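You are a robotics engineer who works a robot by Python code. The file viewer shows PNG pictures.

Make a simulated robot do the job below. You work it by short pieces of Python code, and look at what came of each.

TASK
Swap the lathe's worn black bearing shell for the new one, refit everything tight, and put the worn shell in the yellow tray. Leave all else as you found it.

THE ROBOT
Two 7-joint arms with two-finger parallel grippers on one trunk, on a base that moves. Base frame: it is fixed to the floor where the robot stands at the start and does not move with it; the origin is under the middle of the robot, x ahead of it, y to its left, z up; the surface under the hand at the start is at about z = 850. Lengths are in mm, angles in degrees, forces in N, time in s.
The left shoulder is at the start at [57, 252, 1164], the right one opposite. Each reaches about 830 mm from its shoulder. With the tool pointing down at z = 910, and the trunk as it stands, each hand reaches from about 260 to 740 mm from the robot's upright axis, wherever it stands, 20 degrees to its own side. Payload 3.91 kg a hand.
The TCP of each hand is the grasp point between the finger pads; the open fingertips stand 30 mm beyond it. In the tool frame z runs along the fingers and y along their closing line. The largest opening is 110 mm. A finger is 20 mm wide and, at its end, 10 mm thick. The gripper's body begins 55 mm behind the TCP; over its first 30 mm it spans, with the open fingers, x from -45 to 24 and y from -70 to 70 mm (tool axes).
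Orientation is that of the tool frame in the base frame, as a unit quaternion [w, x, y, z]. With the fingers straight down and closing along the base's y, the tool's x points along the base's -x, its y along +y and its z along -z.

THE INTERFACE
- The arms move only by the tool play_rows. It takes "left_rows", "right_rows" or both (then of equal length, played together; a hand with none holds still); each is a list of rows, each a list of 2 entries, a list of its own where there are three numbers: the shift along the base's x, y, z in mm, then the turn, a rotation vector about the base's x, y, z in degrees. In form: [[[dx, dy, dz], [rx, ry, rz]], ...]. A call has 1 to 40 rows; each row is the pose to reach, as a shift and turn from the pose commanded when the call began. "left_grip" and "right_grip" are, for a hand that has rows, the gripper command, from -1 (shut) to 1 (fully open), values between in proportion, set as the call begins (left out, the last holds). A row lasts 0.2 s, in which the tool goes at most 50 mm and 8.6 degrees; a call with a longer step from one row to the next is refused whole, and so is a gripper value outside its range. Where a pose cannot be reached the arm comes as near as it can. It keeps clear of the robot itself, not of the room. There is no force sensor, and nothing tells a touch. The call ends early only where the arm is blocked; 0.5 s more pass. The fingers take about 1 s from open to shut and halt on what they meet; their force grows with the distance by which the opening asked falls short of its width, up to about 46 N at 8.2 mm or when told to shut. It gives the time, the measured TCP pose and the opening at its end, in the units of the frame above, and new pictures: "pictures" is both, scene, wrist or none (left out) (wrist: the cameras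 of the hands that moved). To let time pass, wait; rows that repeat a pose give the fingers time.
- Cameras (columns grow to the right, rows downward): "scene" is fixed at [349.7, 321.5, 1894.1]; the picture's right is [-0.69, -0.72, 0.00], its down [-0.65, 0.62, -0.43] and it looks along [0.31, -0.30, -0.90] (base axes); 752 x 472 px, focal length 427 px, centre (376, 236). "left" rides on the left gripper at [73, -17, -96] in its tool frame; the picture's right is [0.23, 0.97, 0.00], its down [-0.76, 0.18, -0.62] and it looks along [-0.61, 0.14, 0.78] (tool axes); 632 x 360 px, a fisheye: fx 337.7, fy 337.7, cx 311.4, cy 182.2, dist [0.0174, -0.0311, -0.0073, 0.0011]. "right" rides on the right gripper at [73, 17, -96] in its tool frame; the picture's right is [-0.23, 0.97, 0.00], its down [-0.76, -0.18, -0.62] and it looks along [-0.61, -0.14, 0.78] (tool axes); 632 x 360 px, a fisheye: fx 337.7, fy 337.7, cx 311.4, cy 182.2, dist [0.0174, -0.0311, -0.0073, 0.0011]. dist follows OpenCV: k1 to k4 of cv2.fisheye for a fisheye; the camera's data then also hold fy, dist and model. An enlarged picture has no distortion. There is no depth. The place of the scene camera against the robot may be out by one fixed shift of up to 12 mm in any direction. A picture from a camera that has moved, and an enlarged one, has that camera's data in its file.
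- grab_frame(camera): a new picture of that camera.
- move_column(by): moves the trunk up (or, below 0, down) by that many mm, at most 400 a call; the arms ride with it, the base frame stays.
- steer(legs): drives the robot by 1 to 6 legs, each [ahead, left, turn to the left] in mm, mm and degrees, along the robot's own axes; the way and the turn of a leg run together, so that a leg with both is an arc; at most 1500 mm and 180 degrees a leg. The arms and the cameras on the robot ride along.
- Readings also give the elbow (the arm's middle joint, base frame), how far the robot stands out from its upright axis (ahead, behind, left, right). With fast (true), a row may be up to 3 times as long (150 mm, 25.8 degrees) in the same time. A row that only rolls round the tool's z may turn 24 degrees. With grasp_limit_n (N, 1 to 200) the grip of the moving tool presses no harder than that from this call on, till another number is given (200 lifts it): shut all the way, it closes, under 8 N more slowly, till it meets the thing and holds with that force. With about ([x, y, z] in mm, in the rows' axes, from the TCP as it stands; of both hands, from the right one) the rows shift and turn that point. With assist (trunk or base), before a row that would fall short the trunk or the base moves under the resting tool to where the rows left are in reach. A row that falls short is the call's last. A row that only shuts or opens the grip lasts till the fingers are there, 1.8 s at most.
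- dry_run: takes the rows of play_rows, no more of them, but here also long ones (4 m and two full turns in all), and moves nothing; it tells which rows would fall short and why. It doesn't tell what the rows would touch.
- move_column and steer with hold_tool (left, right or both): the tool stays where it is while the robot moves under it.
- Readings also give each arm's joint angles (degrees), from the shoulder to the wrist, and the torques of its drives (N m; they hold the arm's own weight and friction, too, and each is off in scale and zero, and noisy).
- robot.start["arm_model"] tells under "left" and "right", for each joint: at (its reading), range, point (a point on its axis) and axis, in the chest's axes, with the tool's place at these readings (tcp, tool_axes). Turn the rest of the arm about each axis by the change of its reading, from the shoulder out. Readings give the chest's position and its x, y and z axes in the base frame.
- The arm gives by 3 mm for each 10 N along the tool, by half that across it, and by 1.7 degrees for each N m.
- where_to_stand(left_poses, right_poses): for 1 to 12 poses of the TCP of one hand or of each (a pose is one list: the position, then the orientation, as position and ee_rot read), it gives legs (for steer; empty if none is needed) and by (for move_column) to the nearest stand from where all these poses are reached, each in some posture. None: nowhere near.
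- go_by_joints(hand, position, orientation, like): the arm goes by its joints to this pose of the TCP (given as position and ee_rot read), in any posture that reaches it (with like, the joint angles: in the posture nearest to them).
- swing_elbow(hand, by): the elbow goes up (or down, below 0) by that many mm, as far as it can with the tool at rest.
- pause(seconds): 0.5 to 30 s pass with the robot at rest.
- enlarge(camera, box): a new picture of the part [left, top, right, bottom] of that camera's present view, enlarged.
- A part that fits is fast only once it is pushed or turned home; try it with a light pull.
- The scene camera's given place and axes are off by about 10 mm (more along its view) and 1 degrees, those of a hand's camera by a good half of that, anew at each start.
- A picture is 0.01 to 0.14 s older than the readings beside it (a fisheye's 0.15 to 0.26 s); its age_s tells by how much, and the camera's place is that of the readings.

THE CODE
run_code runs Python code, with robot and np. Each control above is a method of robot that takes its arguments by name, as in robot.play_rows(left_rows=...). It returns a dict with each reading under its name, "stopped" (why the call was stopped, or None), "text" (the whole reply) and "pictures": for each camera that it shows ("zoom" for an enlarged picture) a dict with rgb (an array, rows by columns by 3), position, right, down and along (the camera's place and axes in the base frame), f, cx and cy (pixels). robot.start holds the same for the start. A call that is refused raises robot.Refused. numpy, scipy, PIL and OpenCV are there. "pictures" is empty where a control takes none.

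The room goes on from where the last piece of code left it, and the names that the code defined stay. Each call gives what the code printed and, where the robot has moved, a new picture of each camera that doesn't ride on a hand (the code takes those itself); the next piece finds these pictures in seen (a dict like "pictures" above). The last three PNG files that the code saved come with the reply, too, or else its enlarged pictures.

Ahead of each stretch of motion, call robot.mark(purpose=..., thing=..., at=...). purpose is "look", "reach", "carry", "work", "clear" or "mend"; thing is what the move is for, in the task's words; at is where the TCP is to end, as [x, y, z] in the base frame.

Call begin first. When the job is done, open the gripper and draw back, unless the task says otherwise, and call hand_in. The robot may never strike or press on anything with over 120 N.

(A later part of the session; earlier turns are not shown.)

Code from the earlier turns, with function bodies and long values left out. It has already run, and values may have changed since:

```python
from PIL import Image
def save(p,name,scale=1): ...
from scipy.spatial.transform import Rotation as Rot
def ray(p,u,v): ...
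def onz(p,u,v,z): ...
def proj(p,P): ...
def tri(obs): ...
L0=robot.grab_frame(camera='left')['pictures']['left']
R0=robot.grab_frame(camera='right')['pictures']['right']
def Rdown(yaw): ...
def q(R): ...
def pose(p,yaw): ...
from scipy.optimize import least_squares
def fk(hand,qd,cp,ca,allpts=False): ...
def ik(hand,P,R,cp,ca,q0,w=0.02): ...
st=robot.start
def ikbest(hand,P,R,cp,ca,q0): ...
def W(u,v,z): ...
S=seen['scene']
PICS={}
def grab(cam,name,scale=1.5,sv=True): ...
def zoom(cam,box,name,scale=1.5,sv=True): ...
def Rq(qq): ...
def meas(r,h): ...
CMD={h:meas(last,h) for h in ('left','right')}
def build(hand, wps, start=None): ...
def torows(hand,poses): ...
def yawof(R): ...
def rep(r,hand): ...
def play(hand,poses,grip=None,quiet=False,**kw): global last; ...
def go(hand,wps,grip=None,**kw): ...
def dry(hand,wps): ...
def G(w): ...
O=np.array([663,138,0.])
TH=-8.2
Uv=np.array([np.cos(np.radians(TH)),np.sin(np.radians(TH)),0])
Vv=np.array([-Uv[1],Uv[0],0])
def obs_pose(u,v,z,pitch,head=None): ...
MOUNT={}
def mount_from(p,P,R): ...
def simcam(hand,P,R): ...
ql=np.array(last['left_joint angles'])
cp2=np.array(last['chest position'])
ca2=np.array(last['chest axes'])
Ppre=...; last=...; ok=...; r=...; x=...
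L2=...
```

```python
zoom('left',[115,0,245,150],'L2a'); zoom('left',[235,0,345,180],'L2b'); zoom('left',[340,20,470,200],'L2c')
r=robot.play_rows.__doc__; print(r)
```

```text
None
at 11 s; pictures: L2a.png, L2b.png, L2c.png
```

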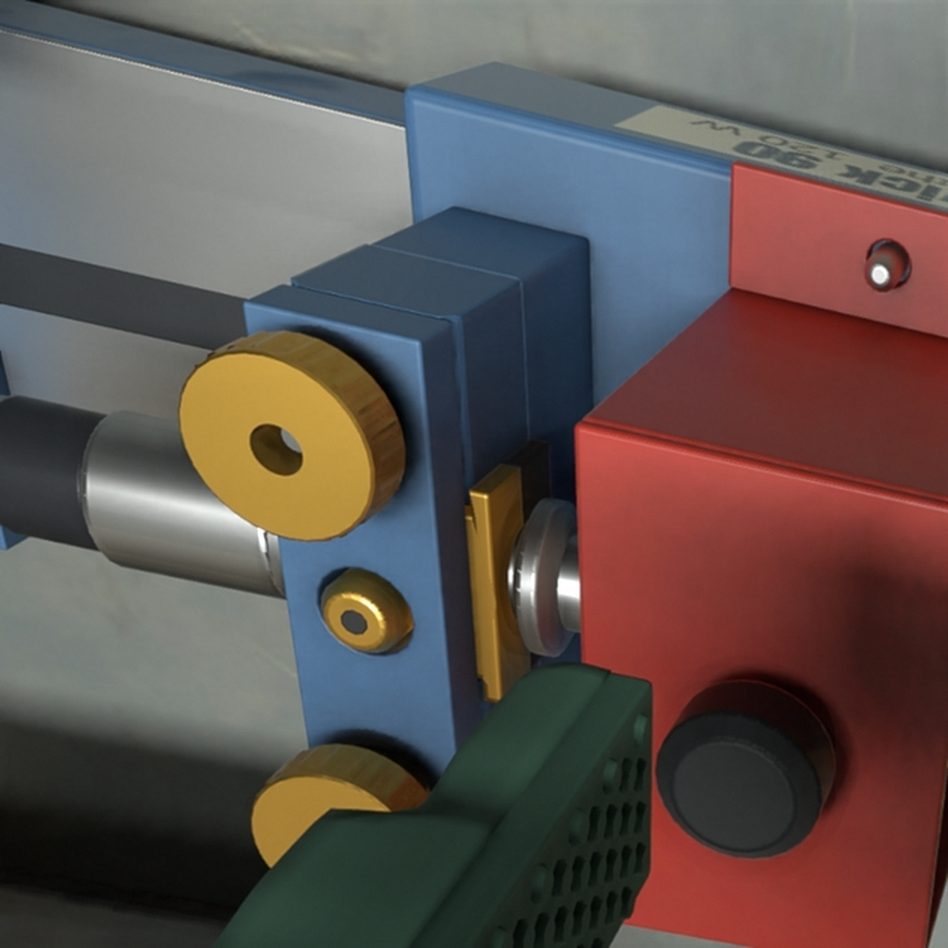

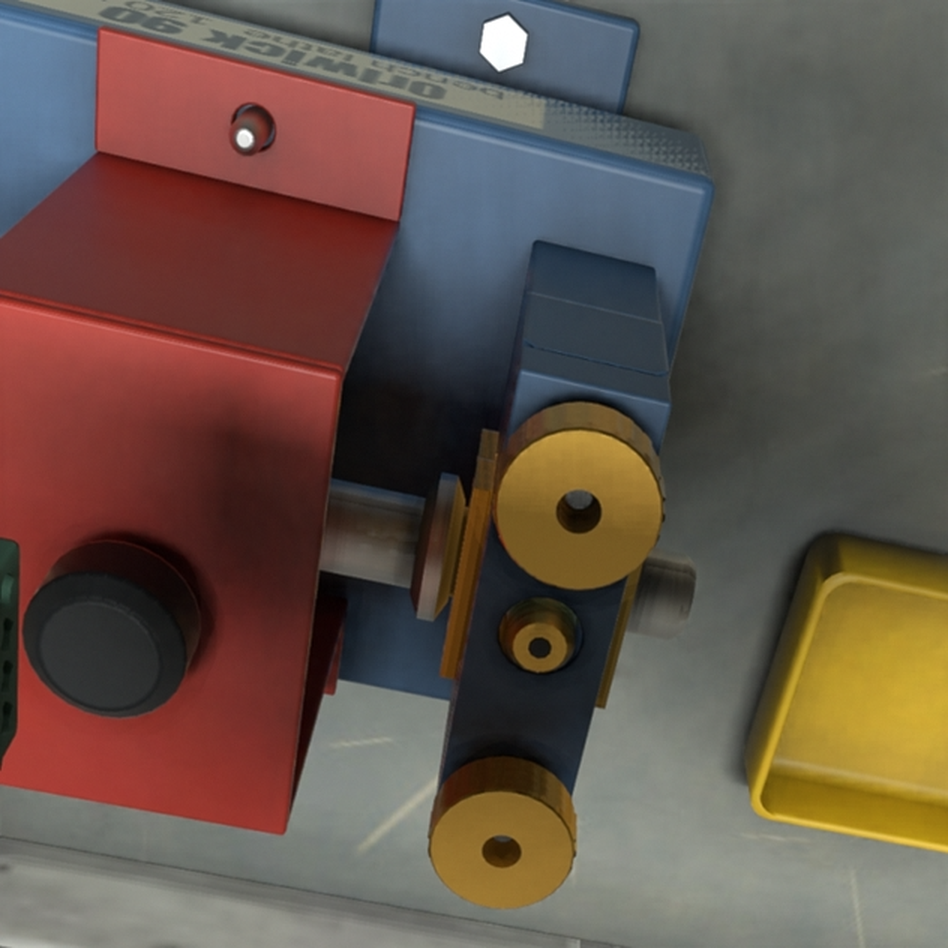

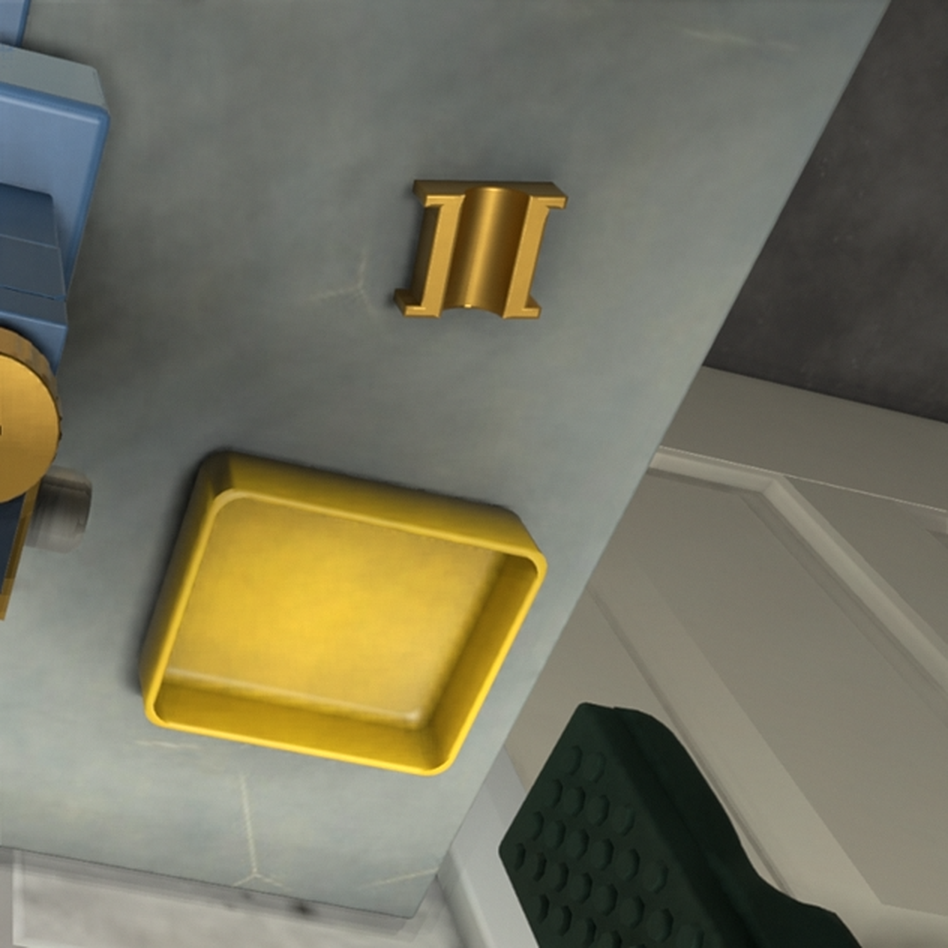

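```python
zoom('left',[150,85,220,155],'FL'); zoom('left',[410,140,480,210],'FR')
```

```text
at 11 s; pictures: FL.png, FR.png
```

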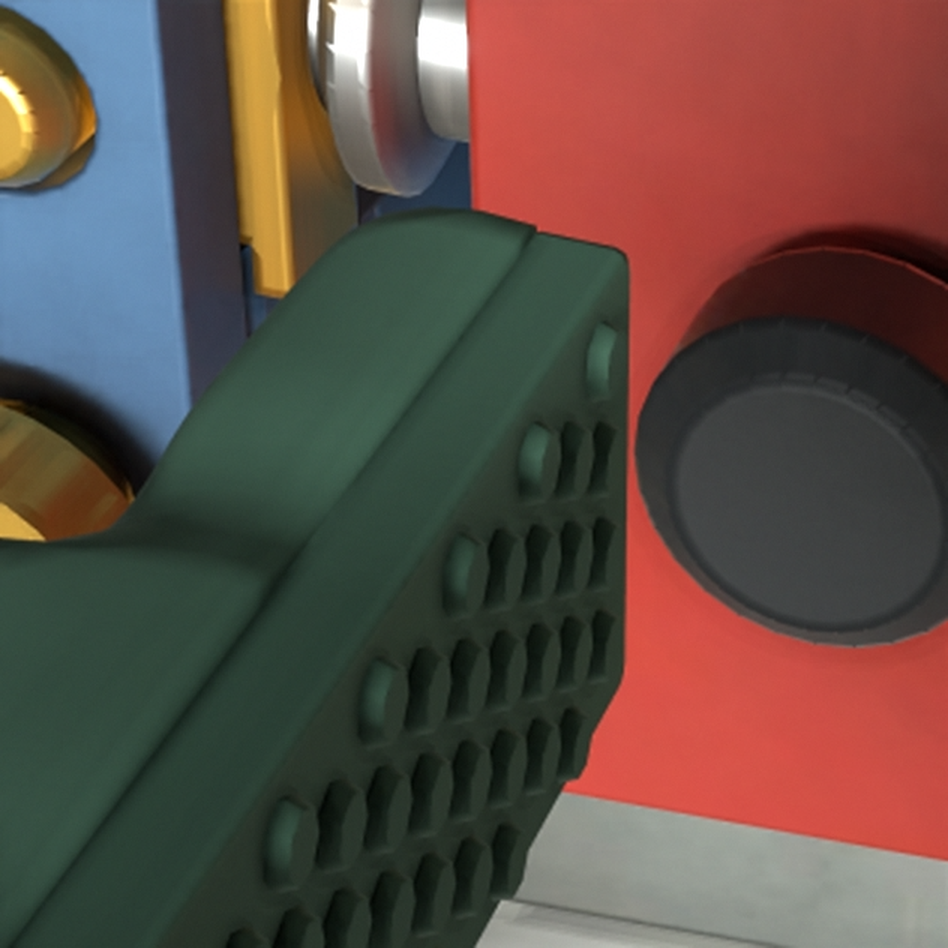

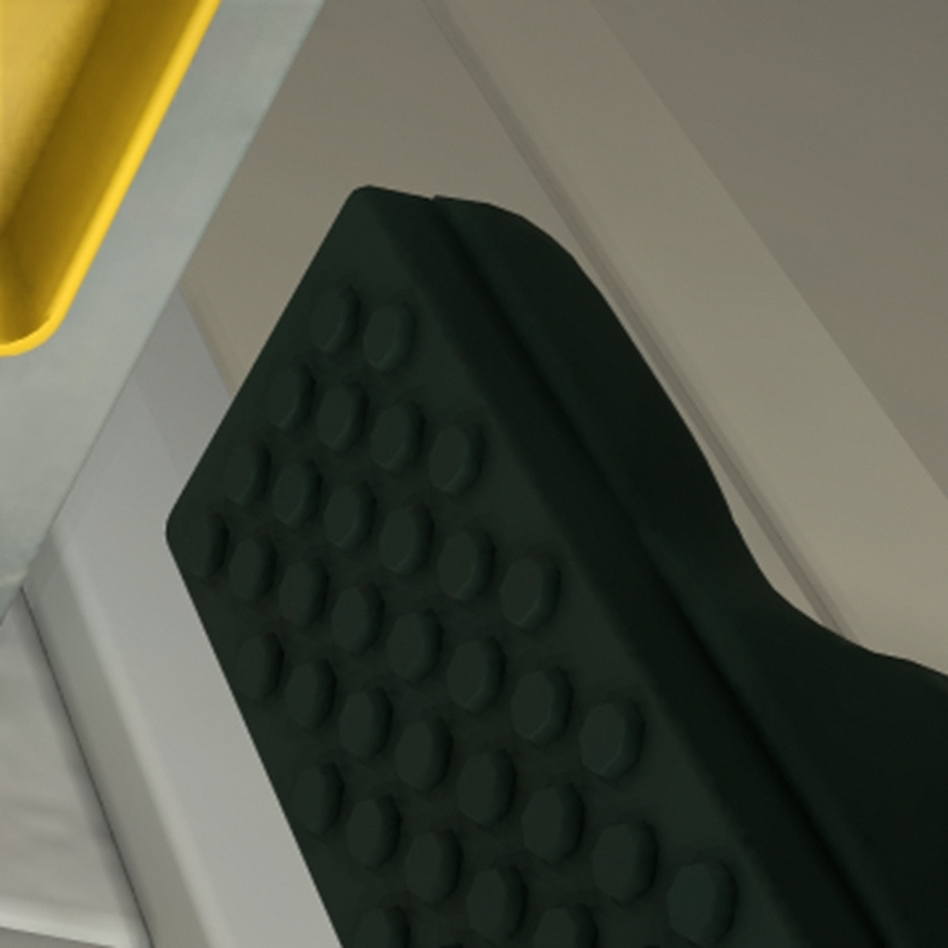

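```python
np.set_printoptions(precision=2,suppress=True)
MOUNT['left']=mount_from(L2,*meas(last,'left')); MOUNT['right']=mount_from(PICS['R2a'],*meas(last,'right'))
print(MOUNT, mount_from(L0,*meas(st,'left'))[0], mount_from(R0,*meas(st,'right'))[0])
CAL={'left':np.zeros(6),'right':np.zeros(6),'scene':np.zeros(6)}
def cor(p,cal=None):
    c=(cal or CAL)[p['cam']]
    A=np.array([p['right'],p['down'],p['along']],float).T
    A0=p.get('A0',A); 
    Rw=A0@Rot.from_rotvec(np.radians(c[3:])).as_matrix()@np.linalg.inv(A0)
    B=Rw@A; o=dict(p); o.update(position=np.array(p['position'])+A0@c[:3],right=B[:,0],down=B[:,1],along=B[:,2]); return o
def px(name,u,v):
    s=SC.get(name,1.5); return (u+0.5)/s-0.5,(v+0.5)/s-0.5
SC={'z2':1,'z3':1}
OBS={
'z2':dict(n1=(195,187),n2=(258,280),n3=(398,59),n4=(465,146),oilL=(229,243),oilR=(431,113),knob=(329,156),pin=(391,292),bolt=(350,396)),
'zl':dict(n4=(360,594),n3=(415,708),oilR=(432,609)),
'zr':dict(pin=(446,558),bolt=(458,276)),
'L1a':dict(n4=(240,534),n3=(308,725),oilR=(312,608),knob=(495,691),pin=(613,417),bolt=(821,340),g1=(394,518),g2=(610,554)),
'R1a':dict(n2=(603,629),n1=(532,803),oilL=(526,689),pin=(197,484),bolt=(180,325),g2=(440,613)),
'R2a':dict(n4=(524,633),n3=(170,706),oilR=(322,592),pin=(648,315),n2=(672,773),n1=(381,814),g1=(629,636),g2=(686,700)),
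'L2a':dict(n4=(276,449),oilR=(353,622),knob=(732,796),pin=(880,274),g1=(577,425)),
'L2b':dict(n2=(579,513),n1=(502,851),oilL=(539,648),knob=(100,654),pin=(245,139),bolt=(504,42),g2=(342,373)),
'L1b':dict(s1=(497,125),s2=(685,125),s3=(500,283),s4=(683,283),scr=(454,243)),
'L2c':dict(s1=(427,196),s2=(567,197),s3=(404,316),s4=(541,318),scr=(360,288)),
'z3':dict(scr=(323,207),bolt=(502,152)),
}
OBS['R1a']['scr']=(514,346)
FING=[('FL',630,250,(1,-1),110.1),('FL',624,682,(-1,-1),110.1),('FR',358,183,(1,1),110.1),('FR',163,532,(-1,1),110.1)]
def toolcam(p):
    t,M=MOUNT[p['cam']]; o=dict(p); o.update(position=t,right=M[:,0],down=M[:,1],along=M[:,2]); o.pop('A0',None); return o
PT={}; POSEERR={}
GROUP={'zl':'L0','zl2':'L0','zr':'R0','L1a':'L1','L1b':'L1','R1a':'R1','R2a':'R2','L2a':'L2','L2b':'L2','L2c':'L2'}
def BA(verbose=True):
    names=sorted({k for d in OBS.values() for k in d})
    for k in names:
        if k not in PT: PT[k]=tri([(cor(PICS[n]),*px(n,*d[k])) for n,d in OBS.items() if k in d])[0]
    groups=sorted({GROUP.get(n,n) for n in OBS if PICS[n]['cam']!='scene'})
    x0=np.r_[CAL['left'],CAL['right'],CAL['scene'],9.5,30,np.zeros(6*len(groups)),np.concatenate([PT[k] for k in names])]
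    ng=len(groups)
    def f(x,show=False):
        cal={'left':x[:6],'right':x[6:12],'scene':x[12:18]}; a,zt=x[18:20]; ge=x[20:20+6*ng].reshape(-1,6); P=dict(zip(names,x[20+6*ng:].reshape(-1,3))); res=[]
        for n,d in OBS.items():
            p=PICS[n]; c=dict(cal)
            if p['cam']!='scene': c[p['cam']]=cal[p['cam']]+ge[groups.index(GROUP.get(n,n))]
            pc=cor(p,c); ks=list(d)
            e=np.atleast_2d(proj(pc,[P[k] for k in ks]))-np.array([px(n,*d[k]) for k in ks]); res.append(e.ravel()/1.0)
            if show: print(n,{k:np.round(ee,1).tolist() for k,ee in zip(ks,e)})
        for n,u,v,(sx,sy),w in FING:
            e=proj(cor(toolcam(PICS[n]),cal),[sx*a,sy*(w/2+0.4),zt])-np.array(px(n,u,v)); res.append(e/4)
            if show: print(n,e)
        res+= [x[:3]/4,x[3:6]/0.5,x[6:9]/4,x[9:12]/0.5,x[12:15]/8,x[15:18]/1,[(a-9.7)/1,(zt-30)/0.5],(ge/[0.4,0.4,0.4,0.1,0.1,0.1]).ravel()]
        return np.concatenate(res)
    s=least_squares(f,x0,loss='soft_l1',f_scale=2); x=s.x
    CAL.update(left=x[:6],right=x[6:12],scene=x[12:18]); PT.update(zip(names,x[20+6*ng:].reshape(-1,3)))
    POSEERR.update(zip(groups,x[20:20+6*ng].reshape(-1,6)))
    cov=np.linalg.inv(s.jac.T@s.jac); sd=np.sqrt(np.diag(cov))
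    if verbose: f(x,True); print('pose errs',POSEERR)
    print('CAL',CAL,'sd',sd[:12],x[18:20])
    for i,k in enumerate(names): print(k,PT[k],sd[20+6*ng+3*i:23+6*ng+3*i])
BA()
```

```text
{'left': (array([ 73.02, -17.2 , -96.93]), array([[ 0.23, -0.76, -0.61],
       [ 0.97,  0.18,  0.14],
       [-0.  , -0.62,  0.78]])), 'right': (array([ 72.2 ,  17.58, -94.75]), array([[-0.23, -0.76, -0.61],
       [ 0.97, -0.18, -0.14],
       [-0.  , -0.62,  0.78]]))} [ 71.83 -15.76 -96.1 ] [ 73.49  17.31 -95.39]
z2 {'n1': [-0.8, 1.0], 'n2': [0.1, -0.4], 'n3': [0.3, 0.3], 'n4': [-0.3, -1.5], 'oilL': [0.7, 0.9], 'oilR': [0.7, 1.0], 'knob': [-0.6, -1.2], 'pin': [-0.4, 1.0], 'bolt': [0.6, -0.1]}
zl {'n4': [0.2, -0.6], 'n3': [-0.1, -0.5], 'oilR': [-0.6, 1.6]}
zr {'pin': [-0.5, 0.5], 'bolt': [0.7, -0.5]}
L1a {'n4': [0.7, -0.5], 'n3': [0.4, -0.7], 'oilR': [0.4, 0.9], 'knob': [-0.2, 4.0], 'pin': [-0.3, 0.1], 'bolt': [0.8, -0.6], 'g1': [0.6, -0.2], 'g2': [-2.8, 0.8]}
R1a {'n2': [-0.1, -0.2], 'n1': [-0.4, -0.6], 'oilL': [-0.2, 0.1], 'pin': [0.8, 0.3], 'bolt': [0.2, -0.2], 'g2': [0.1, -0.2], 'scr': [-0.2, 0.8]}
R2a {'n4': [0.4, 0.2], 'n3': [-0.6, 0.9], 'oilR': [-0.4, -0.3], 'pin': [-0.2, -0.4], 'n2': [-0.5, 0.5], 'n1': [0.6, -0.0], 'g1': [0.3, -0.1], 'g2': [0.3, -0.9]}
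L2a {'n4': [-0.3, 0.2], 'oilR': [0.2, -0.7], 'knob': [0.7, -1.3], 'pin': [-0.0, 0.2], 'g1': [-0.4, 0.4]}
L2b {'n2': [0.3, -0.5], 'n1': [-0.6, 0.8], 'oilL': [0.1, 0.4], 'knob': [-0.4, -0.3], 'pin': [-0.0, -0.4], 'bolt': [-0.6, 0.6], 'g2': [0.8, 0.3]}
L1b {'s1': [0.0, 0.1], 's2': [-0.0, -0.1], 's3': [-0.0, -0.2], 's4': [-0.0, -0.0], 'scr': [-0.1, -0.6]}
L2c {'s1': [-0.0, -0.1], 's2': [0.0, 0.1], 's3': [0.0, 0.3], 's4': [0.0, 0.0], 'scr': [0.5, -0.1]}
z3 {'scr': [-0.8, -0.7], 'bolt': [0.3, -0.8]}
FL [ 0.12 -0.13]
FL [ 0.16 -0.27]
FR [0.16 0.37]
FR [-1.24 -0.24]
pose errs {'L0': array([-0.13,  0.06, -0.14, -0.04, -0.14, -0.01]), 'L1': array([ 0.08,  0.13,  0.15,  0.06,  0.2 , -0.09]), 'L2': array([ 0.13, -0.16, -0.1 , -0.02,  0.  ,  0.09]), 'R0': array([ 0.03,  0.03, -0.05, -0.  ,  0.05,  0.02]), 'R1': array([ 0.03, -0.04,  0.14, -0.01, -0.06,  0.03]), 'R2': array([-0.08, -0.04, -0.1 ,  0.01,  0.  , -0.06])}
CAL {'left': array([-3.48, -1.7 , -3.06,  0.11,  0.16,  0.01]), 'right': array([-1.48, -5.82, -1.67, -0.01, -0.06, -0.35]), 'scene': array([-5.44,  7.2 , -0.83,  0.42, -0.21, -0.52])} sd [0.51 0.63 0.5  0.2  0.17 0.1  1.67 1.57 1.6  0.22 0.21 0.2 ] [ 9.71 29.88]
bolt [604.95 180.5  863.91] [1.17 0.91 1.84]
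g1 [ 614.91  111.53 1040.63] [0.71 0.67 1.13]
g2 [ 621.93  166.3  1040.23] [0.68 0.58 1.16]
knob [ 660.2  132.1 1057.8] [0.98 0.74 1.57]
n1 [ 697.52  193.12 1047.9 ] [0.88 0.67 1.27]
n2 [ 636.42  201.43 1047.93] [0.7  0.58 1.19]
n3 [ 680.33   65.24 1047.83] [0.87 0.84 1.21]
n4 [ 619.34   73.4  1047.6 ] [0.75 0.76 1.12]
oilL [ 666.8   197.16 1032.6 ] [0.87 0.64 1.37]
oilR [ 649.81   69.25 1031.62] [0.83 0.8  1.19]
pin [608.23 140.21 965.31] [0.83 0.72 1.33]
s1 [641.38 313.72 864.47] [1.27 0.95 2.26]
s2 [638.49 348.66 865.21] [1.28 0.98 2.28]
s3 [671.26 315.47 865.23] [1.36 0.98 2.35]
s4 [667.94 350.77 867.21] [1.36 1.01 2.35]
scr [668.81 305.75 852.37] [1.31 1.   2.06]
at 11 s; pictures: none, as the robot has not moved
```

```python
def setframe():
    global O,TH,Uv,Vv
    O=np.mean([PT[k] for k in('n1','n2','n3','n4')],0); O[2]=0
    d=PT['n1']+PT['n2']-PT['n3']-PT['n4']; TH=float(np.degrees(np.arctan2(-d[0],d[1])))
    Uv=np.array([np.cos(np.radians(TH)),np.sin(np.radians(TH)),0]); Vv=np.array([-Uv[1],Uv[0],0])
setframe(); print(O,TH)
def LF(P): P=np.array(P); return np.array([(P-O)@Uv,(P-O)@Vv,P[2]])
def C(name):
    p=PICS[name]; c=dict(CAL); g=GROUP.get(name,name)
    if g in POSEERR and p['cam']!='scene': c[p['cam']]=CAL[p['cam']]+POSEERR[g]
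    return cor(p,c)
def on(name,u,v,U=None,V=None,z=None):
    o,d=ray(C(name),*px(name,u,v)); o=LF(o); d=np.array([d@Uv,d@Vv,d[2]])
    i,val=(0,U) if U is not None else (1,V) if V is not None else (2,z)
    return o+d*(val-o[i])/d[i]
def T(*obs):
    X,e=tri([(C(n),*px(n,u,v)) for n,u,v in obs]); return LF(X),e
for k in PT: print(k,LF(PT[k]))
print('capR corners',T(('L2a',245,303),('R2a',568,483),('L1a',233,460)),T(('L2a',420,340),('R2a',599,526),('L1a',324,474)))
print('ped base',T(('L2a',455,207),('R2a',491,98),('L1a',393,385)),T(('L2a',589,238),('L1a',468,399)))
print('ped mid',T(('L2a',371,244),('R2a',526,268)))
print('ped top',T(('L2a',291,282),('R2a',552,405)))
print('guard foot',T(('L2a',733,163),('R2a',668,194),('L1a',533,362)))
for n,uv in dict(capbot=(557,421),capfar=(80,610),capfarbot=(76,560)).items(): print(n,on('R2a',*uv,V=-75.5))
for n,uv in dict(upTopNear=(385,455),upBotNear=(374,386),lowBotNear=(365,319),upTopFar=(186,518),upBotFar=(178,450)).items(): print(n,on('R2a',*uv,V=-79.5))
print('nut rim',on('R2a',612,618,V=-64.6),on('R2a',440,642,V=-64.6),on('R2a',606,565,V=-64.6),on('R2a',433,590,V=-64.6),'neck',on('R2a',555,517,V=-64.6),on('R2a',461,530,V=-64.6))
print('knob',on('R2a',511,785,V=0),on('R2a',381,796,V=0),on('R2a',508,743,V=0),on('R2a',378,754,V=0),on('R2a',476,710,V=0))
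r=robot.grab_frame(camera='left'); print(r.keys()); print(r['text'])
```

```text
[658.4 133.3   0. ] -7.626524820947829
bolt [-59.24  39.69 863.91]
g1 [ -40.22  -27.34 1040.63]
g2 [ -40.53   27.87 1040.23]
knob [   1.94   -0.95 1057.8 ]
n1 [  30.83   64.49 1047.9 ]
n2 [ -30.83   64.61 1047.93]
n3 [  30.76  -64.54 1047.83]
n4 [ -30.76  -64.55 1047.6 ]
oilL [  -0.16   64.41 1032.6 ]
oilR [  -0.02  -64.62 1031.62]
pin [-50.64   0.19 965.31]
s1 [-40.82 176.56 864.47]
s2 [-48.32 210.82 865.21]
s3 [-11.43 182.26 865.23]
s4 [-19.41 216.82 867.21]
scr [-12.58 172.31 852.37]
capR corners (array([ -42.19,  -75.82, 1027.63]), [0.12, 0.38, 0.49]) (array([ -42.47,  -52.6 , 1027.42]), [0.14, 0.12, 0.11])
ped base (array([-42.01, -75.58, 952.52]), [0.15, 0.46, 0.6]) (array([-41.93, -52.57, 952.29]), [0.33, 0.33])
ped mid (array([-42.54, -75.56, 987.1 ]), [0.06, 0.06])
ped top (array([ -42.3 ,  -76.05, 1013.41]), [0.2, 0.2])
guard foot (array([-60.01, -27.28, 955.69]), [0.21, 0.08, 0.29])
capbot [ -42.66  -75.5  1016.15]
capfar [  42.2   -75.5  1027.21]
capfarbot [  42.06  -75.5  1016.31]
upTopNear [ -17.75  -79.5  1015.06]
upBotNear [ -17.76  -79.5  1001.53]
lowBotNear [-18.05 -79.5  988.12]
upTopFar [  17.58  -79.5  1015.97]
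upBotFar [  17.58  -79.5  1001.58]
nut rim [ -43.21  -64.6  1048.05] [ -18.03  -64.6  1046.05] [ -43.84  -64.6  1038.85] [ -18.28  -64.6  1036.29] neck [ -38.18  -64.6  1028.42] [ -24.15  -64.6  1026.5 ]
knob [ -11.92    0.   1059.18] [  12.74    0.   1057.48] [ -12.69    0.   1050.3 ] [  12.08    0.   1048.07] [  -7.96    0.   1042.12]
dict_keys(['stopped', 'text', 'taken', 'pictures'])
taken
at 11 s; pictures: none, as the robot has not moved
```

```python
print('cradle',[on('z3',u,v,z=858) for u,v in [(540,248),(578,304),(381,448),(343,388)]])
print('tray',[on('z3',u,v,z=877) for u,v in [(260,44),(313,125),(203,201),(148,118)]])
S['cam']='scene'; PICS['S']=S; SC['S']=1
print('edge',[on('S',u,v,z=852) for u,v in [(320,460),(420,385),(500,323)]], 'rest',on('S',430,256,z=925))
Rl=Rdown(TH)
robot.mark(purpose='reach',thing='lathe guard (knob)',at=W(0,0,1074).round().tolist())
go('left',[(W(-10,12,1135),Rl,35),(W(0,0,1108),Rl,22),(W(0,0,1074),Rl,14)],grip=G(48))
L3=grab('left','L3'); zoom('right',[430,140,540,250],'R3a')
```

```text
cradle [array([-134.56,   57.25,  858.  ]), array([-183.79,   57.75,  858.  ]), array([-183.8 ,  225.67,  858.  ]), array([-134.37,  226.59,  858.  ])]
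tray [array([116.68, 146.24, 877.  ]), array([ 36.96, 145.91, 877.  ]), array([ 34.17, 241.2 , 877.  ]), array([114.13, 244.51, 877.  ])]
edge [array([-292.12,  272.4 ,  852.  ]), array([-296.54,    1.66,  852.  ]), array([-296.89, -248.44,  852.  ])] rest [ -75.95 -194.07  925.  ]
t=13.3 left P=[ 657.7  132.9 1074.4] err=[-0.7 -0.4  0.4] rot_err=[-0.01 -0.11 -0.17] yaw=-7.8 w=47.8 stopped=None
   q=[ 114.   41. -103.   99.   98.  -84.   58.] tau=[18.41, -0.51, 7.6, -1.35, -0.06, 0.02, 0.02]
at 13 s; pictures: scene, L3.png, R3a.png
```

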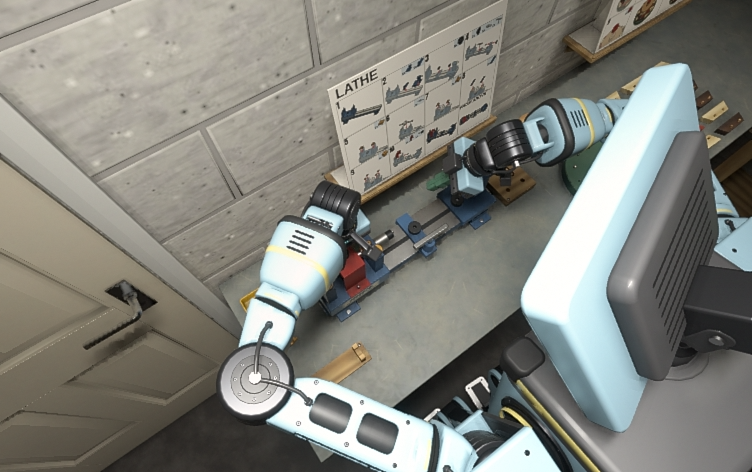

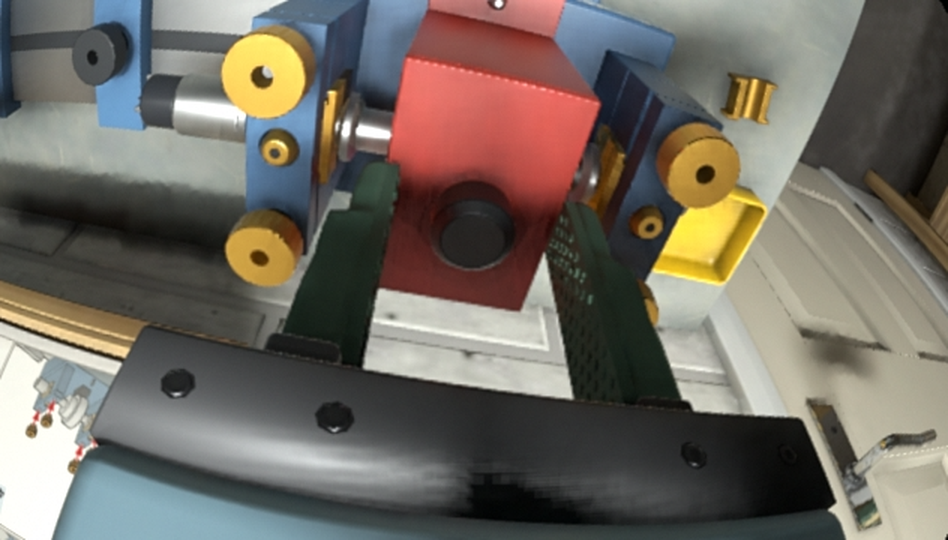

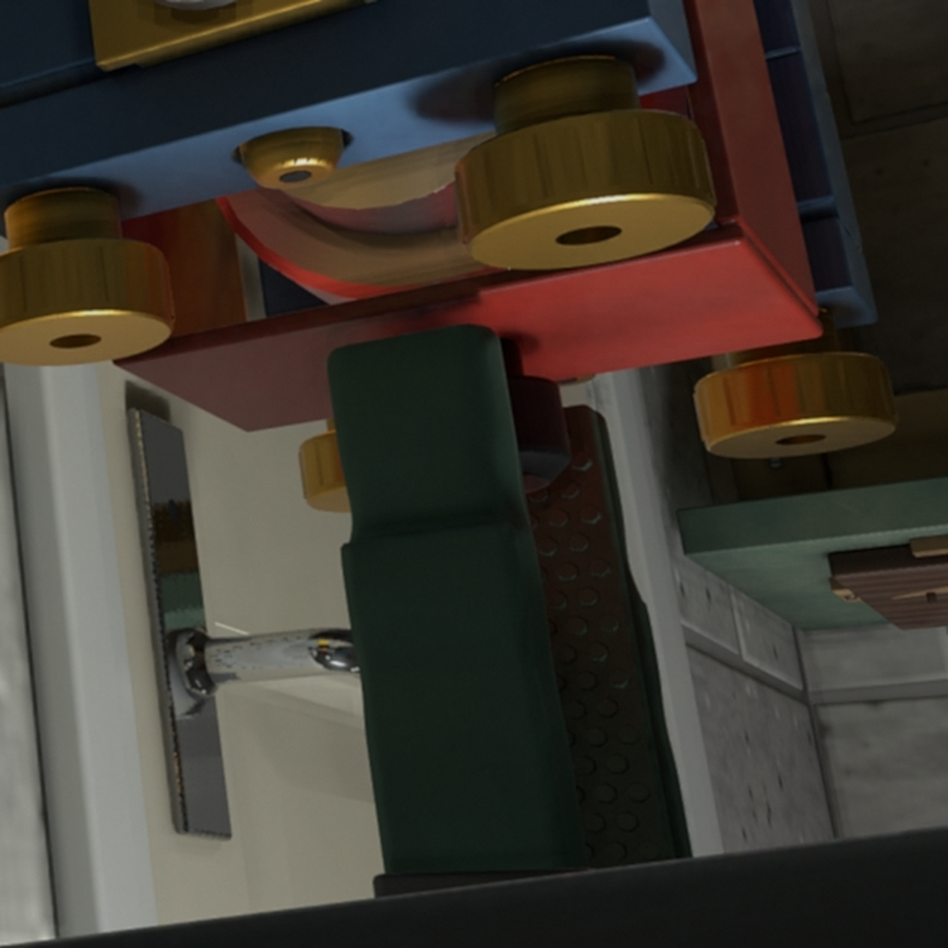

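```python
zoom('left',[130,10,280,200],'L3a'); zoom('left',[360,40,520,200],'L3b'); zoom('left',[240,0,410,200],'L3c')
for n in ('L3a','L3b','L3c'): GROUP[n]='L3'
GROUP['R3a']='R3'
print(PICS['R3a']['position'],PICS['R2a']['position'],PICS['R3a']['along'],PICS['R2a']['along'])
print(mount_from(L3,*meas(last,'left')))
```

```text
[ 534.8 -191.3 1138.3] [ 534.7 -191.2 1138.4] [ 0.76  0.59 -0.28] [ 0.76  0.59 -0.28]
(array([ 70.53, -15.72, -96.54]), array([[ 0.23, -0.76, -0.61],
       [ 0.97,  0.18,  0.14],
       [-0.  , -0.62,  0.78]]))
at 13 s; pictures: L3a.png, L3b.png, L3c.png
```

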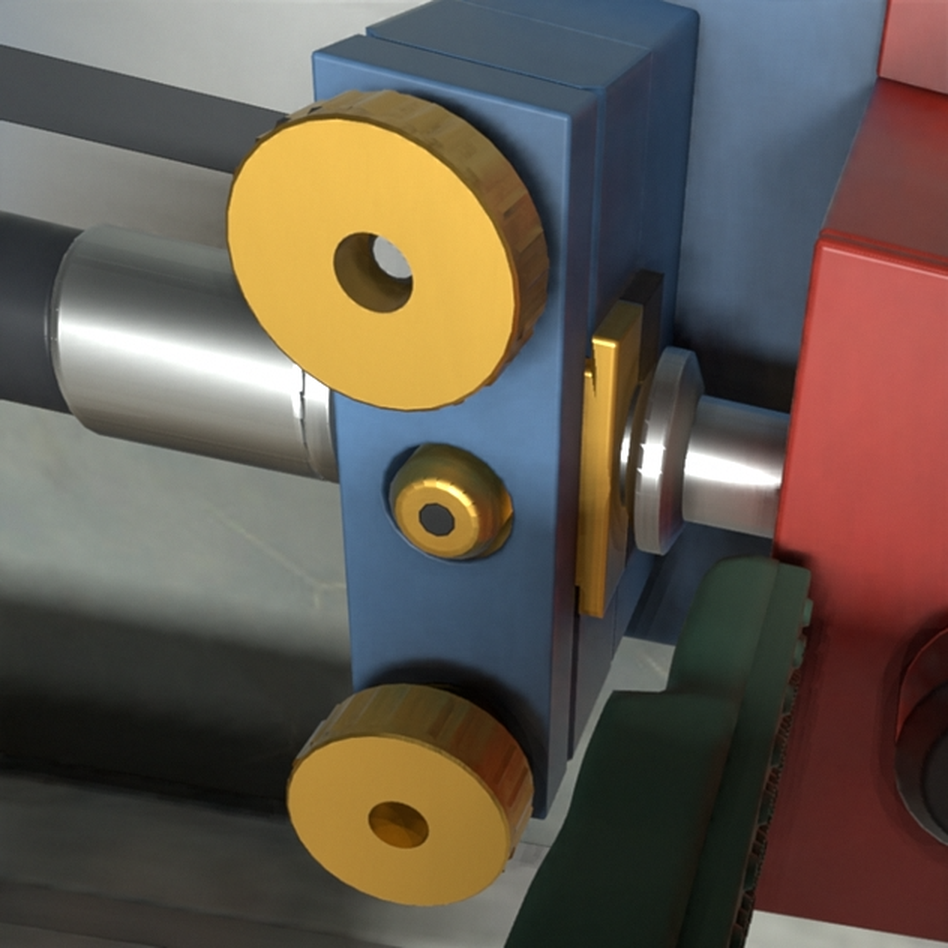

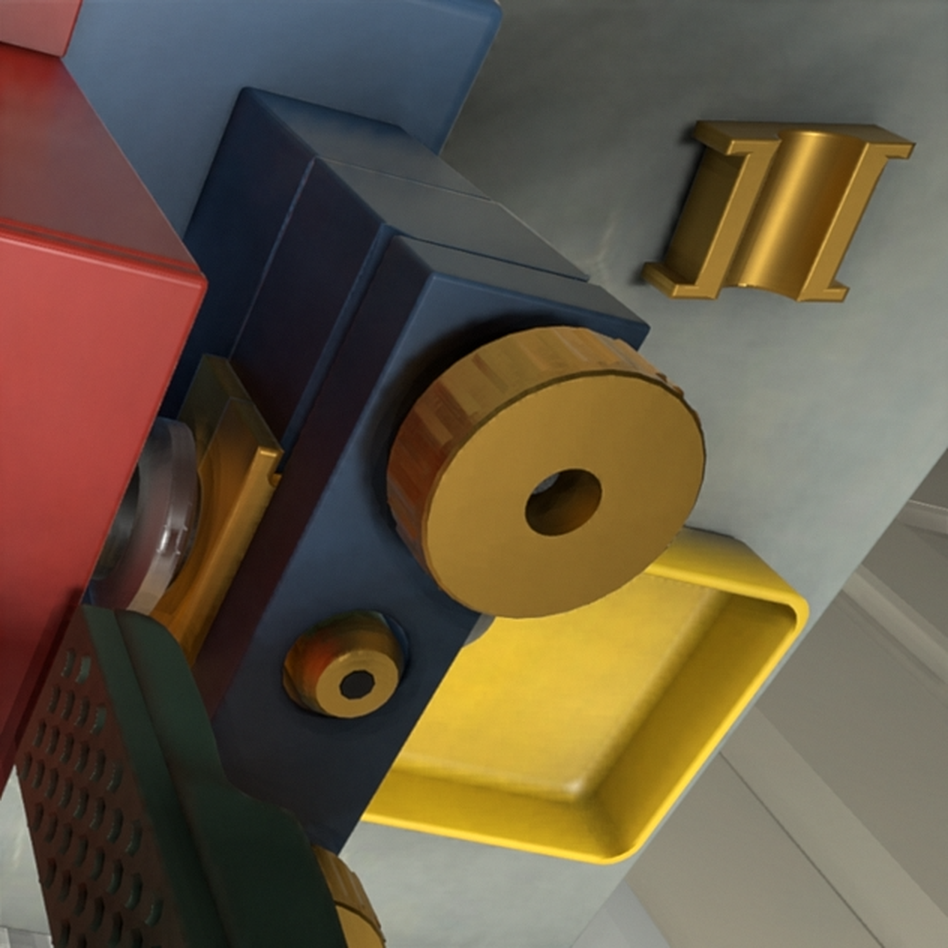

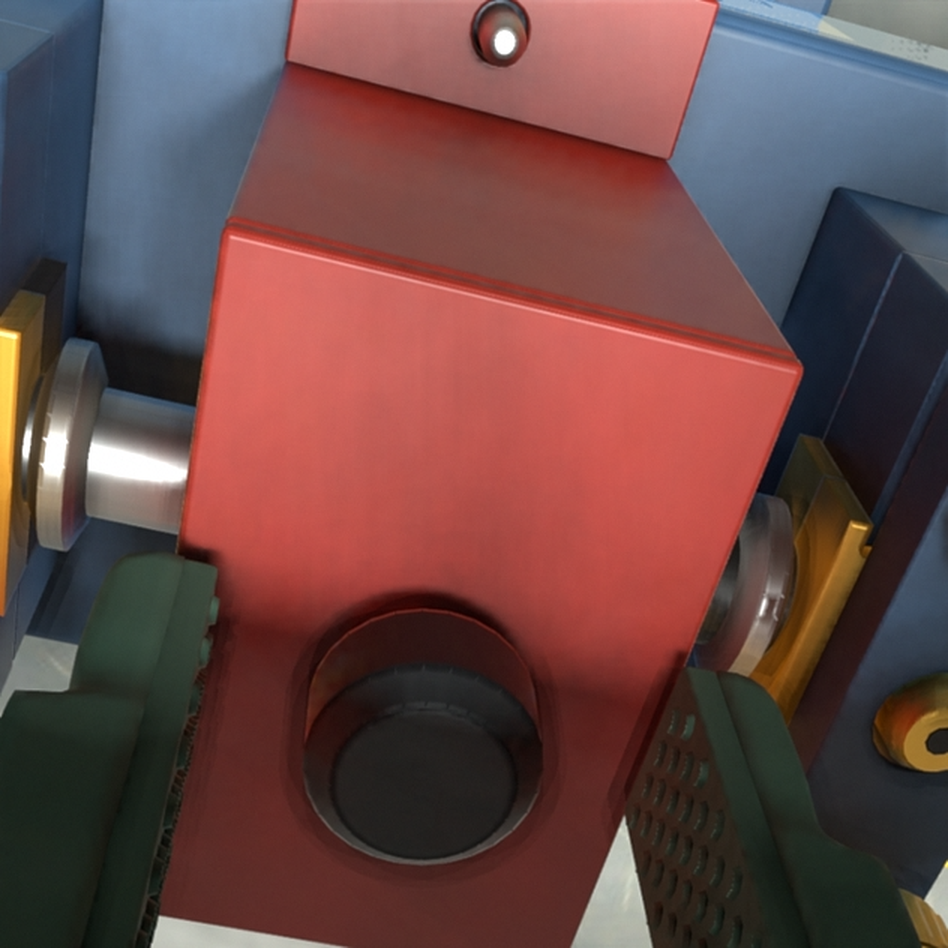

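```python
r=robot.pause(seconds=0.5); last=r; rep(r,'left'); print(r['chest position'],r['right_position'])
p=grab('left','tmp',sv=False); print(p['position'],L3['position'],p['along'],L3['along']); print(mount_from(p,*meas(last,'left'))[0], mount_from(grab('right','tmp',sv=False),*meas(last,'right'))[0])
print(np.abs(p['rgb'].astype(int)-L3['rgb']).mean())
np.set_printoptions(precision=4); print(mount_from(p,*meas(last,'left'))[1], MOUNT['left'][1]); np.set_printoptions(precision=2)
```

```text
t=13.8 left P=[ 657.9  132.9 1074.3] err=[-0.5 -0.4  0.3] rot_err=[-0.01 -0.11 -0.17] yaw=-7.8 w=47.8 stopped=None
   q=[ 114.   41. -103.   99.   98.  -84.   58.] tau=[18.45, -1.09, 7.89, -1.84, -0.04, -0.07, 0.02]
[154.0, 2.9, 1246.8] [626.9, -120.4, 1103.8]
[ 585.7  126.8 1170.7] [ 585.5  126.9 1170.8] [ 0.62  0.06 -0.78] [ 0.62  0.06 -0.78]
[ 70.51 -15.82 -96.54] [ 73.12  17.23 -95.2 ]
3.664050046882325
[[ 0.2263 -0.761  -0.6081]
 [ 0.974   0.1766  0.1416]
 [-0.0004 -0.6243  0.7812]] [[ 0.2297 -0.7608 -0.6071]
 [ 0.9732  0.179   0.1439]
 [-0.0008 -0.6238  0.7815]]
at 14 s; pictures: scene
```

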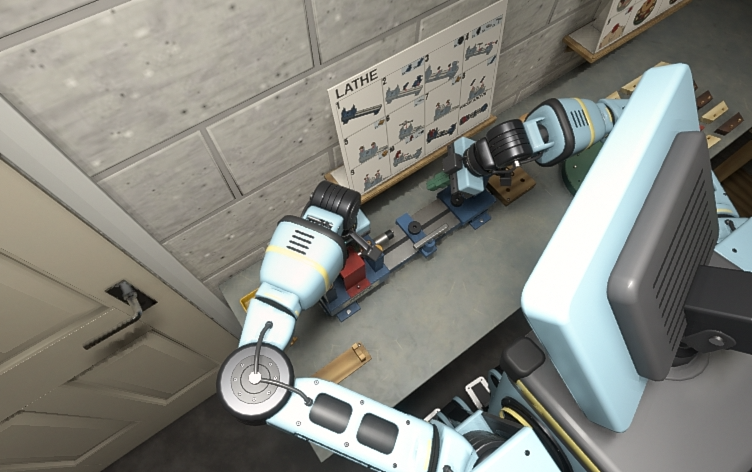

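```python
OBS['L3a']=dict(n4=(373,272),n3=(398,824),oilR=(436,519),g1=(819,243))
OBS['L3b']=dict(n2=(564,502),oilL=(357,684),g2=(205,283),s1=(733,142),s2=(914,144),s3=(672,297),s4=(843,302),scr=(605,256))
OBS['L3c']=dict(pin=(505,40),knob=(422,783),g1=(225,234),g2=(801,370))
OBS['L1a'].pop('knob'); OBS['L1a'].pop('g2')
FING+= [('L3c',218,567,(1,-1),47.8),('L3c',687,668,(1,1),47.8),('L3c',624,812,(-1,1),47.8)]
Mn=np.array([[0.229,-0.7604,-0.6078],[0.9734,0.1789,0.143],[0,-0.6244,0.7811]]); u_,s_,vt_=np.linalg.svd(Mn); Mn=u_@vt_
MOUNT['left']=(np.array([73,-17.2,-96.2]),Mn)
Mr=Mn*np.array([[-1,1,1],[1,-1,-1],[-1,1,1]]); MOUNT['right']=(np.array([73,17.2,-96.2]),Mr)
BA(); setframe(); print(O,TH)
def toolpose(p):
    t,M=MOUNT[p['cam']]; A=p.get('A0',np.array([p['right'],p['down'],p['along']],float).T); Rm=A@M.T
    return np.array(p['position'])-Rm@t, Rot.from_matrix(Rm)
P,R=toolpose(L3); print('tool by cam',P,LF(P),yawof(R),R.as_matrix()[:,2]*57.3,'cmd',CMD['left'][0])
print('knob',LF(PT['knob']),R.inv().apply(PT['knob']-P))
```

```text
z2 {'n1': [-1.0, 0.8], 'n2': [-0.0, -0.4], 'n3': [0.4, 0.3], 'n4': [-0.2, -1.7], 'oilL': [0.6, 0.9], 'oilR': [0.7, 0.7], 'knob': [-0.2, -0.5], 'pin': [-0.3, 0.8], 'bolt': [0.5, -0.1]}
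zl {'n4': [0.2, -0.9], 'n3': [-0.0, -0.6], 'oilR': [-0.6, 1.7]}
zr {'pin': [-0.4, 0.4], 'bolt': [0.7, -0.5]}
L1a {'n4': [0.3, -0.2], 'n3': [0.2, -0.5], 'oilR': [0.0, 1.5], 'pin': [-0.7, 0.2], 'bolt': [0.6, -0.6], 'g1': [0.4, 0.6]}
R1a {'n2': [-0.1, -0.5], 'n1': [-0.3, -0.7], 'oilL': [-0.4, -0.3], 'pin': [0.9, 0.6], 'bolt': [0.1, 0.1], 'g2': [-0.3, 1.1], 'scr': [0.4, 0.4]}
R2a {'n4': [1.2, -0.2], 'n3': [-0.5, 0.9], 'oilR': [-0.6, -0.2], 'pin': [-0.2, -0.8], 'n2': [-0.1, 0.3], 'n1': [0.2, 0.3], 'g1': [0.3, -0.1], 'g2': [-0.6, -0.5]}
L2a {'n4': [0.3, -0.0], 'oilR': [0.5, -0.6], 'knob': [0.7, -0.9], 'pin': [-0.1, -0.1], 'g1': [0.0, 1.3]}
L2b {'n2': [0.3, -1.0], 'n1': [-0.7, 0.3], 'oilL': [0.1, -0.4], 'knob': [-0.5, 0.1], 'pin': [-0.2, -0.7], 'bolt': [-0.4, 0.4], 'g2': [-0.9, 1.7]}
L1b {'s1': [-0.1, 0.7], 's2': [0.0, 0.1], 's3': [-0.2, -0.2], 's4': [0.4, 0.2], 'scr': [-0.3, -1.4]}
L2c {'s1': [0.5, 0.2], 's2': [-0.0, 0.4], 's3': [0.5, 0.2], 's4': [-1.3, 0.4], 'scr': [1.0, -0.8]}
z3 {'scr': [-0.7, -0.5], 'bolt': [0.2, -0.8]}
L3a {'n4': [-0.4, 0.5], 'n3': [0.1, -0.0], 'oilR': [0.0, -0.3], 'g1': [-0.4, 0.4]}
L3b {'n2': [-0.1, 0.6], 'oilL': [0.0, 0.8], 'g2': [0.7, -0.2], 's1': [-0.3, -1.0], 's2': [0.0, -0.4], 's3': [-0.2, 0.0], 's4': [0.4, -0.5], 'scr': [-0.6, 1.5]}
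L3c {'pin': [0.4, 0.5], 'knob': [-0.1, 0.3], 'g1': [0.2, -1.3], 'g2': [0.3, -1.1]}
FL [0.48 0.13]
FL [ 0.28 -0.26]
FR [-0.19  1.2 ]
FR [-1.89 -0.03]
L3c [ 1.29 -0.45]
L3c [-2.32 -2.01]
L3c [-0.82 -0.1 ]
pose errs {'L0': array([-0.15, -0.05, -0.12,  0.  , -0.14,  0.04]), 'L1': array([ 0.21,  0.11,  0.24,  0.02,  0.21, -0.06]), 'L2': array([-0.16,  0.11,  0.42, -0.09, -0.01,  0.05]), 'R0': array([ 0.08,  0.02, -0.07,  0.  ,  0.08,  0.01]), 'R1': array([ 0.01,  0.18,  0.2 , -0.07, -0.03,  0.09]), 'R2': array([-0.13, -0.25, -0.13,  0.07, -0.05, -0.11]), 'L3': array([ 0.37, -0.18, -1.43,  0.07,  0.04, -0.03])}
CAL {'left': array([-3.71, -1.51, -3.79,  0.03,  0.31, -0.01]), 'right': array([-4.37, -6.06, -0.97,  0.01,  0.12, -0.32]), 'scene': array([-3.36,  6.65, -5.04,  0.45, -0.37, -0.58])} sd [0.43 0.53 0.51 0.16 0.14 0.09 1.51 1.49 1.39 0.19 0.18 0.18] [ 9.71 29.76]
bolt [606.64 180.64 861.5 ] [0.92 0.69 1.66]
g1 [ 616.67  110.9  1039.37] [0.58 0.43 1.01]
g2 [ 623.78  165.69 1039.04] [0.57 0.4  1.03]
knob [ 659.99  132.81 1060.74] [0.73 0.41 1.1 ]
n1 [ 699.7   193.25 1046.56] [0.78 0.51 1.08]
n2 [ 637.99  201.48 1046.5 ] [0.59 0.45 1.01]
n3 [ 682.37   64.43 1046.57] [0.76 0.56 1.05]
n4 [ 620.98   72.54 1046.34] [0.61 0.51 1.02]
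oilL [ 668.68  197.26 1030.93] [0.72 0.49 1.12]
oilR [ 651.78   68.41 1030.34] [0.69 0.54 1.06]
pin [609.8  139.81 963.51] [0.66 0.5  1.18]
s1 [642.98 314.85 863.21] [0.97 0.8  1.64]
s2 [640.15 350.03 863.2 ] [0.99 0.86 1.67]
s3 [672.87 316.63 863.94] [1.03 0.82 1.68]
s4 [670.44 352.4  863.63] [1.05 0.89 1.72]
scr [670.24 306.86 850.91] [1.05 0.82 1.68]
[660.26 132.92   0.  ] -7.588214319469555
tool by cam [ 660.32  133.84 1074.71] [  -0.06    0.92 1074.71] -7.96606708938293 [  0.08   0.02 -57.3 ] cmd [ 658.4  133.3 1074. ]
knob [  -0.26   -0.15 1060.74] [ 0.21 -1.08 13.97]
at 14 s; pictures: none, as the robot has not moved
```

```python
Rl=Rdown(TH)
Pg=CMD['left'][0]+np.array([0.7,-1.1,-0.5])
robot.mark(purpose='reach',thing='lathe guard (knob)',at=Pg.round().tolist())
play('left',[(Pg,Rl)],grip=G(12))
REC={'guard':(Pg.copy(),Rl)}
if last['left_grip_width']>26: play('left',[(Pg,Rl)])
zoom('left',[240,0,410,200],'G0',sv=False)
robot.mark(purpose='carry',thing='lathe guard',at=(Pg+[0,0,100]).round().tolist())
go('left',[(Pg+[0,0,16],Rl,6),(Pg+[0,0,100],Rl,22)])
grab('left','L4'); grab('right','R4')
```

```text
t=14.4 left P=[ 660.   133.2 1074.9] err=[0.9 1.  1.4] rot_err=[-0.01 -0.11 -0.21] yaw=-7.8 w=22.9 stopped=None
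   q=[ 114.   41. -103.   99.   98.  -84.   58.] tau=[18.15, -0.2, 7.8, -1.54, -0.04, -0.01, -0.09]
t=16.3 left P=[ 658.6  131.7 1174. ] err=[-0.5 -0.5  0.5] rot_err=[-0.01 -0.11 -0.21] yaw=-7.8 w=22.9 stopped=None
   q=[123.  40. -98.  95. 106. -94.  56.] tau=[18.93, -1.61, 7.92, -2.53, 0.06, -0.15, -0.06]
at 16 s; pictures: scene, L4.png, R4.png
```

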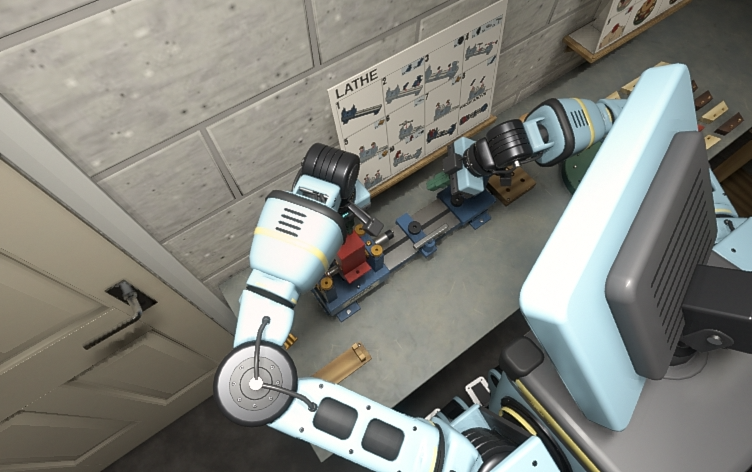

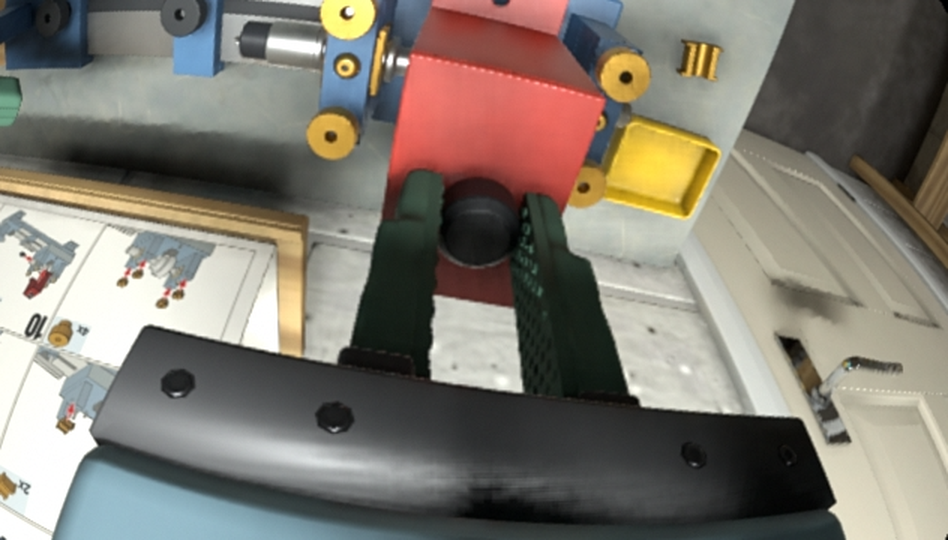

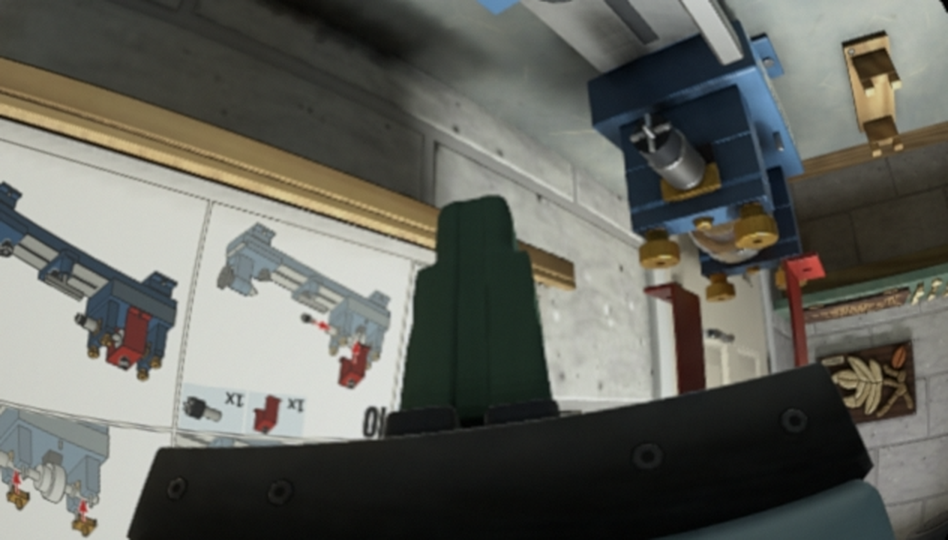

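```python
zoom('left',[240,0,410,200],'G1',sv=False)
def D(u=0,v=0,z=0): return u*Uv+v*Vv+np.array([0,0,z])
Pp=Pg+D(-190,-150,-100.5)
wps=[(Pg+D(-40,-5,100),Rl,30),(Pg+D(-120,-55,85),Rl,45),(Pg+D(-175,-125,20),Rl,45),(Pp+[0,0,60],Rl,40),(Pp+[0,0,12],Rl,25),(Pp,Rl,5)]
t=robot.dry_run(left_rows=torows('left',build('left',wps)))['text']; print(t)
if 'short' not in t:
    robot.mark(purpose='carry',thing='lathe guard',at=Pp.round().tolist())
    go('left',wps); grab('left','L5'); zoom('left',[240,0,410,200],'G2',sv=False)
    Image.fromarray(np.hstack([PICS[k]['rgb'] for k in ('G0','G1','G2')])).save('cmp.png')
```

```text
every row is in reach
t=19.6 left P=[455.1   5.8 990.4] err=[ 4.14 -2.8  17.4 ] rot_err=[ 0.02 -1.38 -0.32] yaw=-7.9 w=22.8 stopped=None
   q=[ 110.   20. -110.  126.   85.  -72.  107.] tau=[1.05, -1.46, -5.84, 2.74, 1.69, 0.69, 0.17]
at 20 s; pictures: scene, L5.png, cmp.png
```

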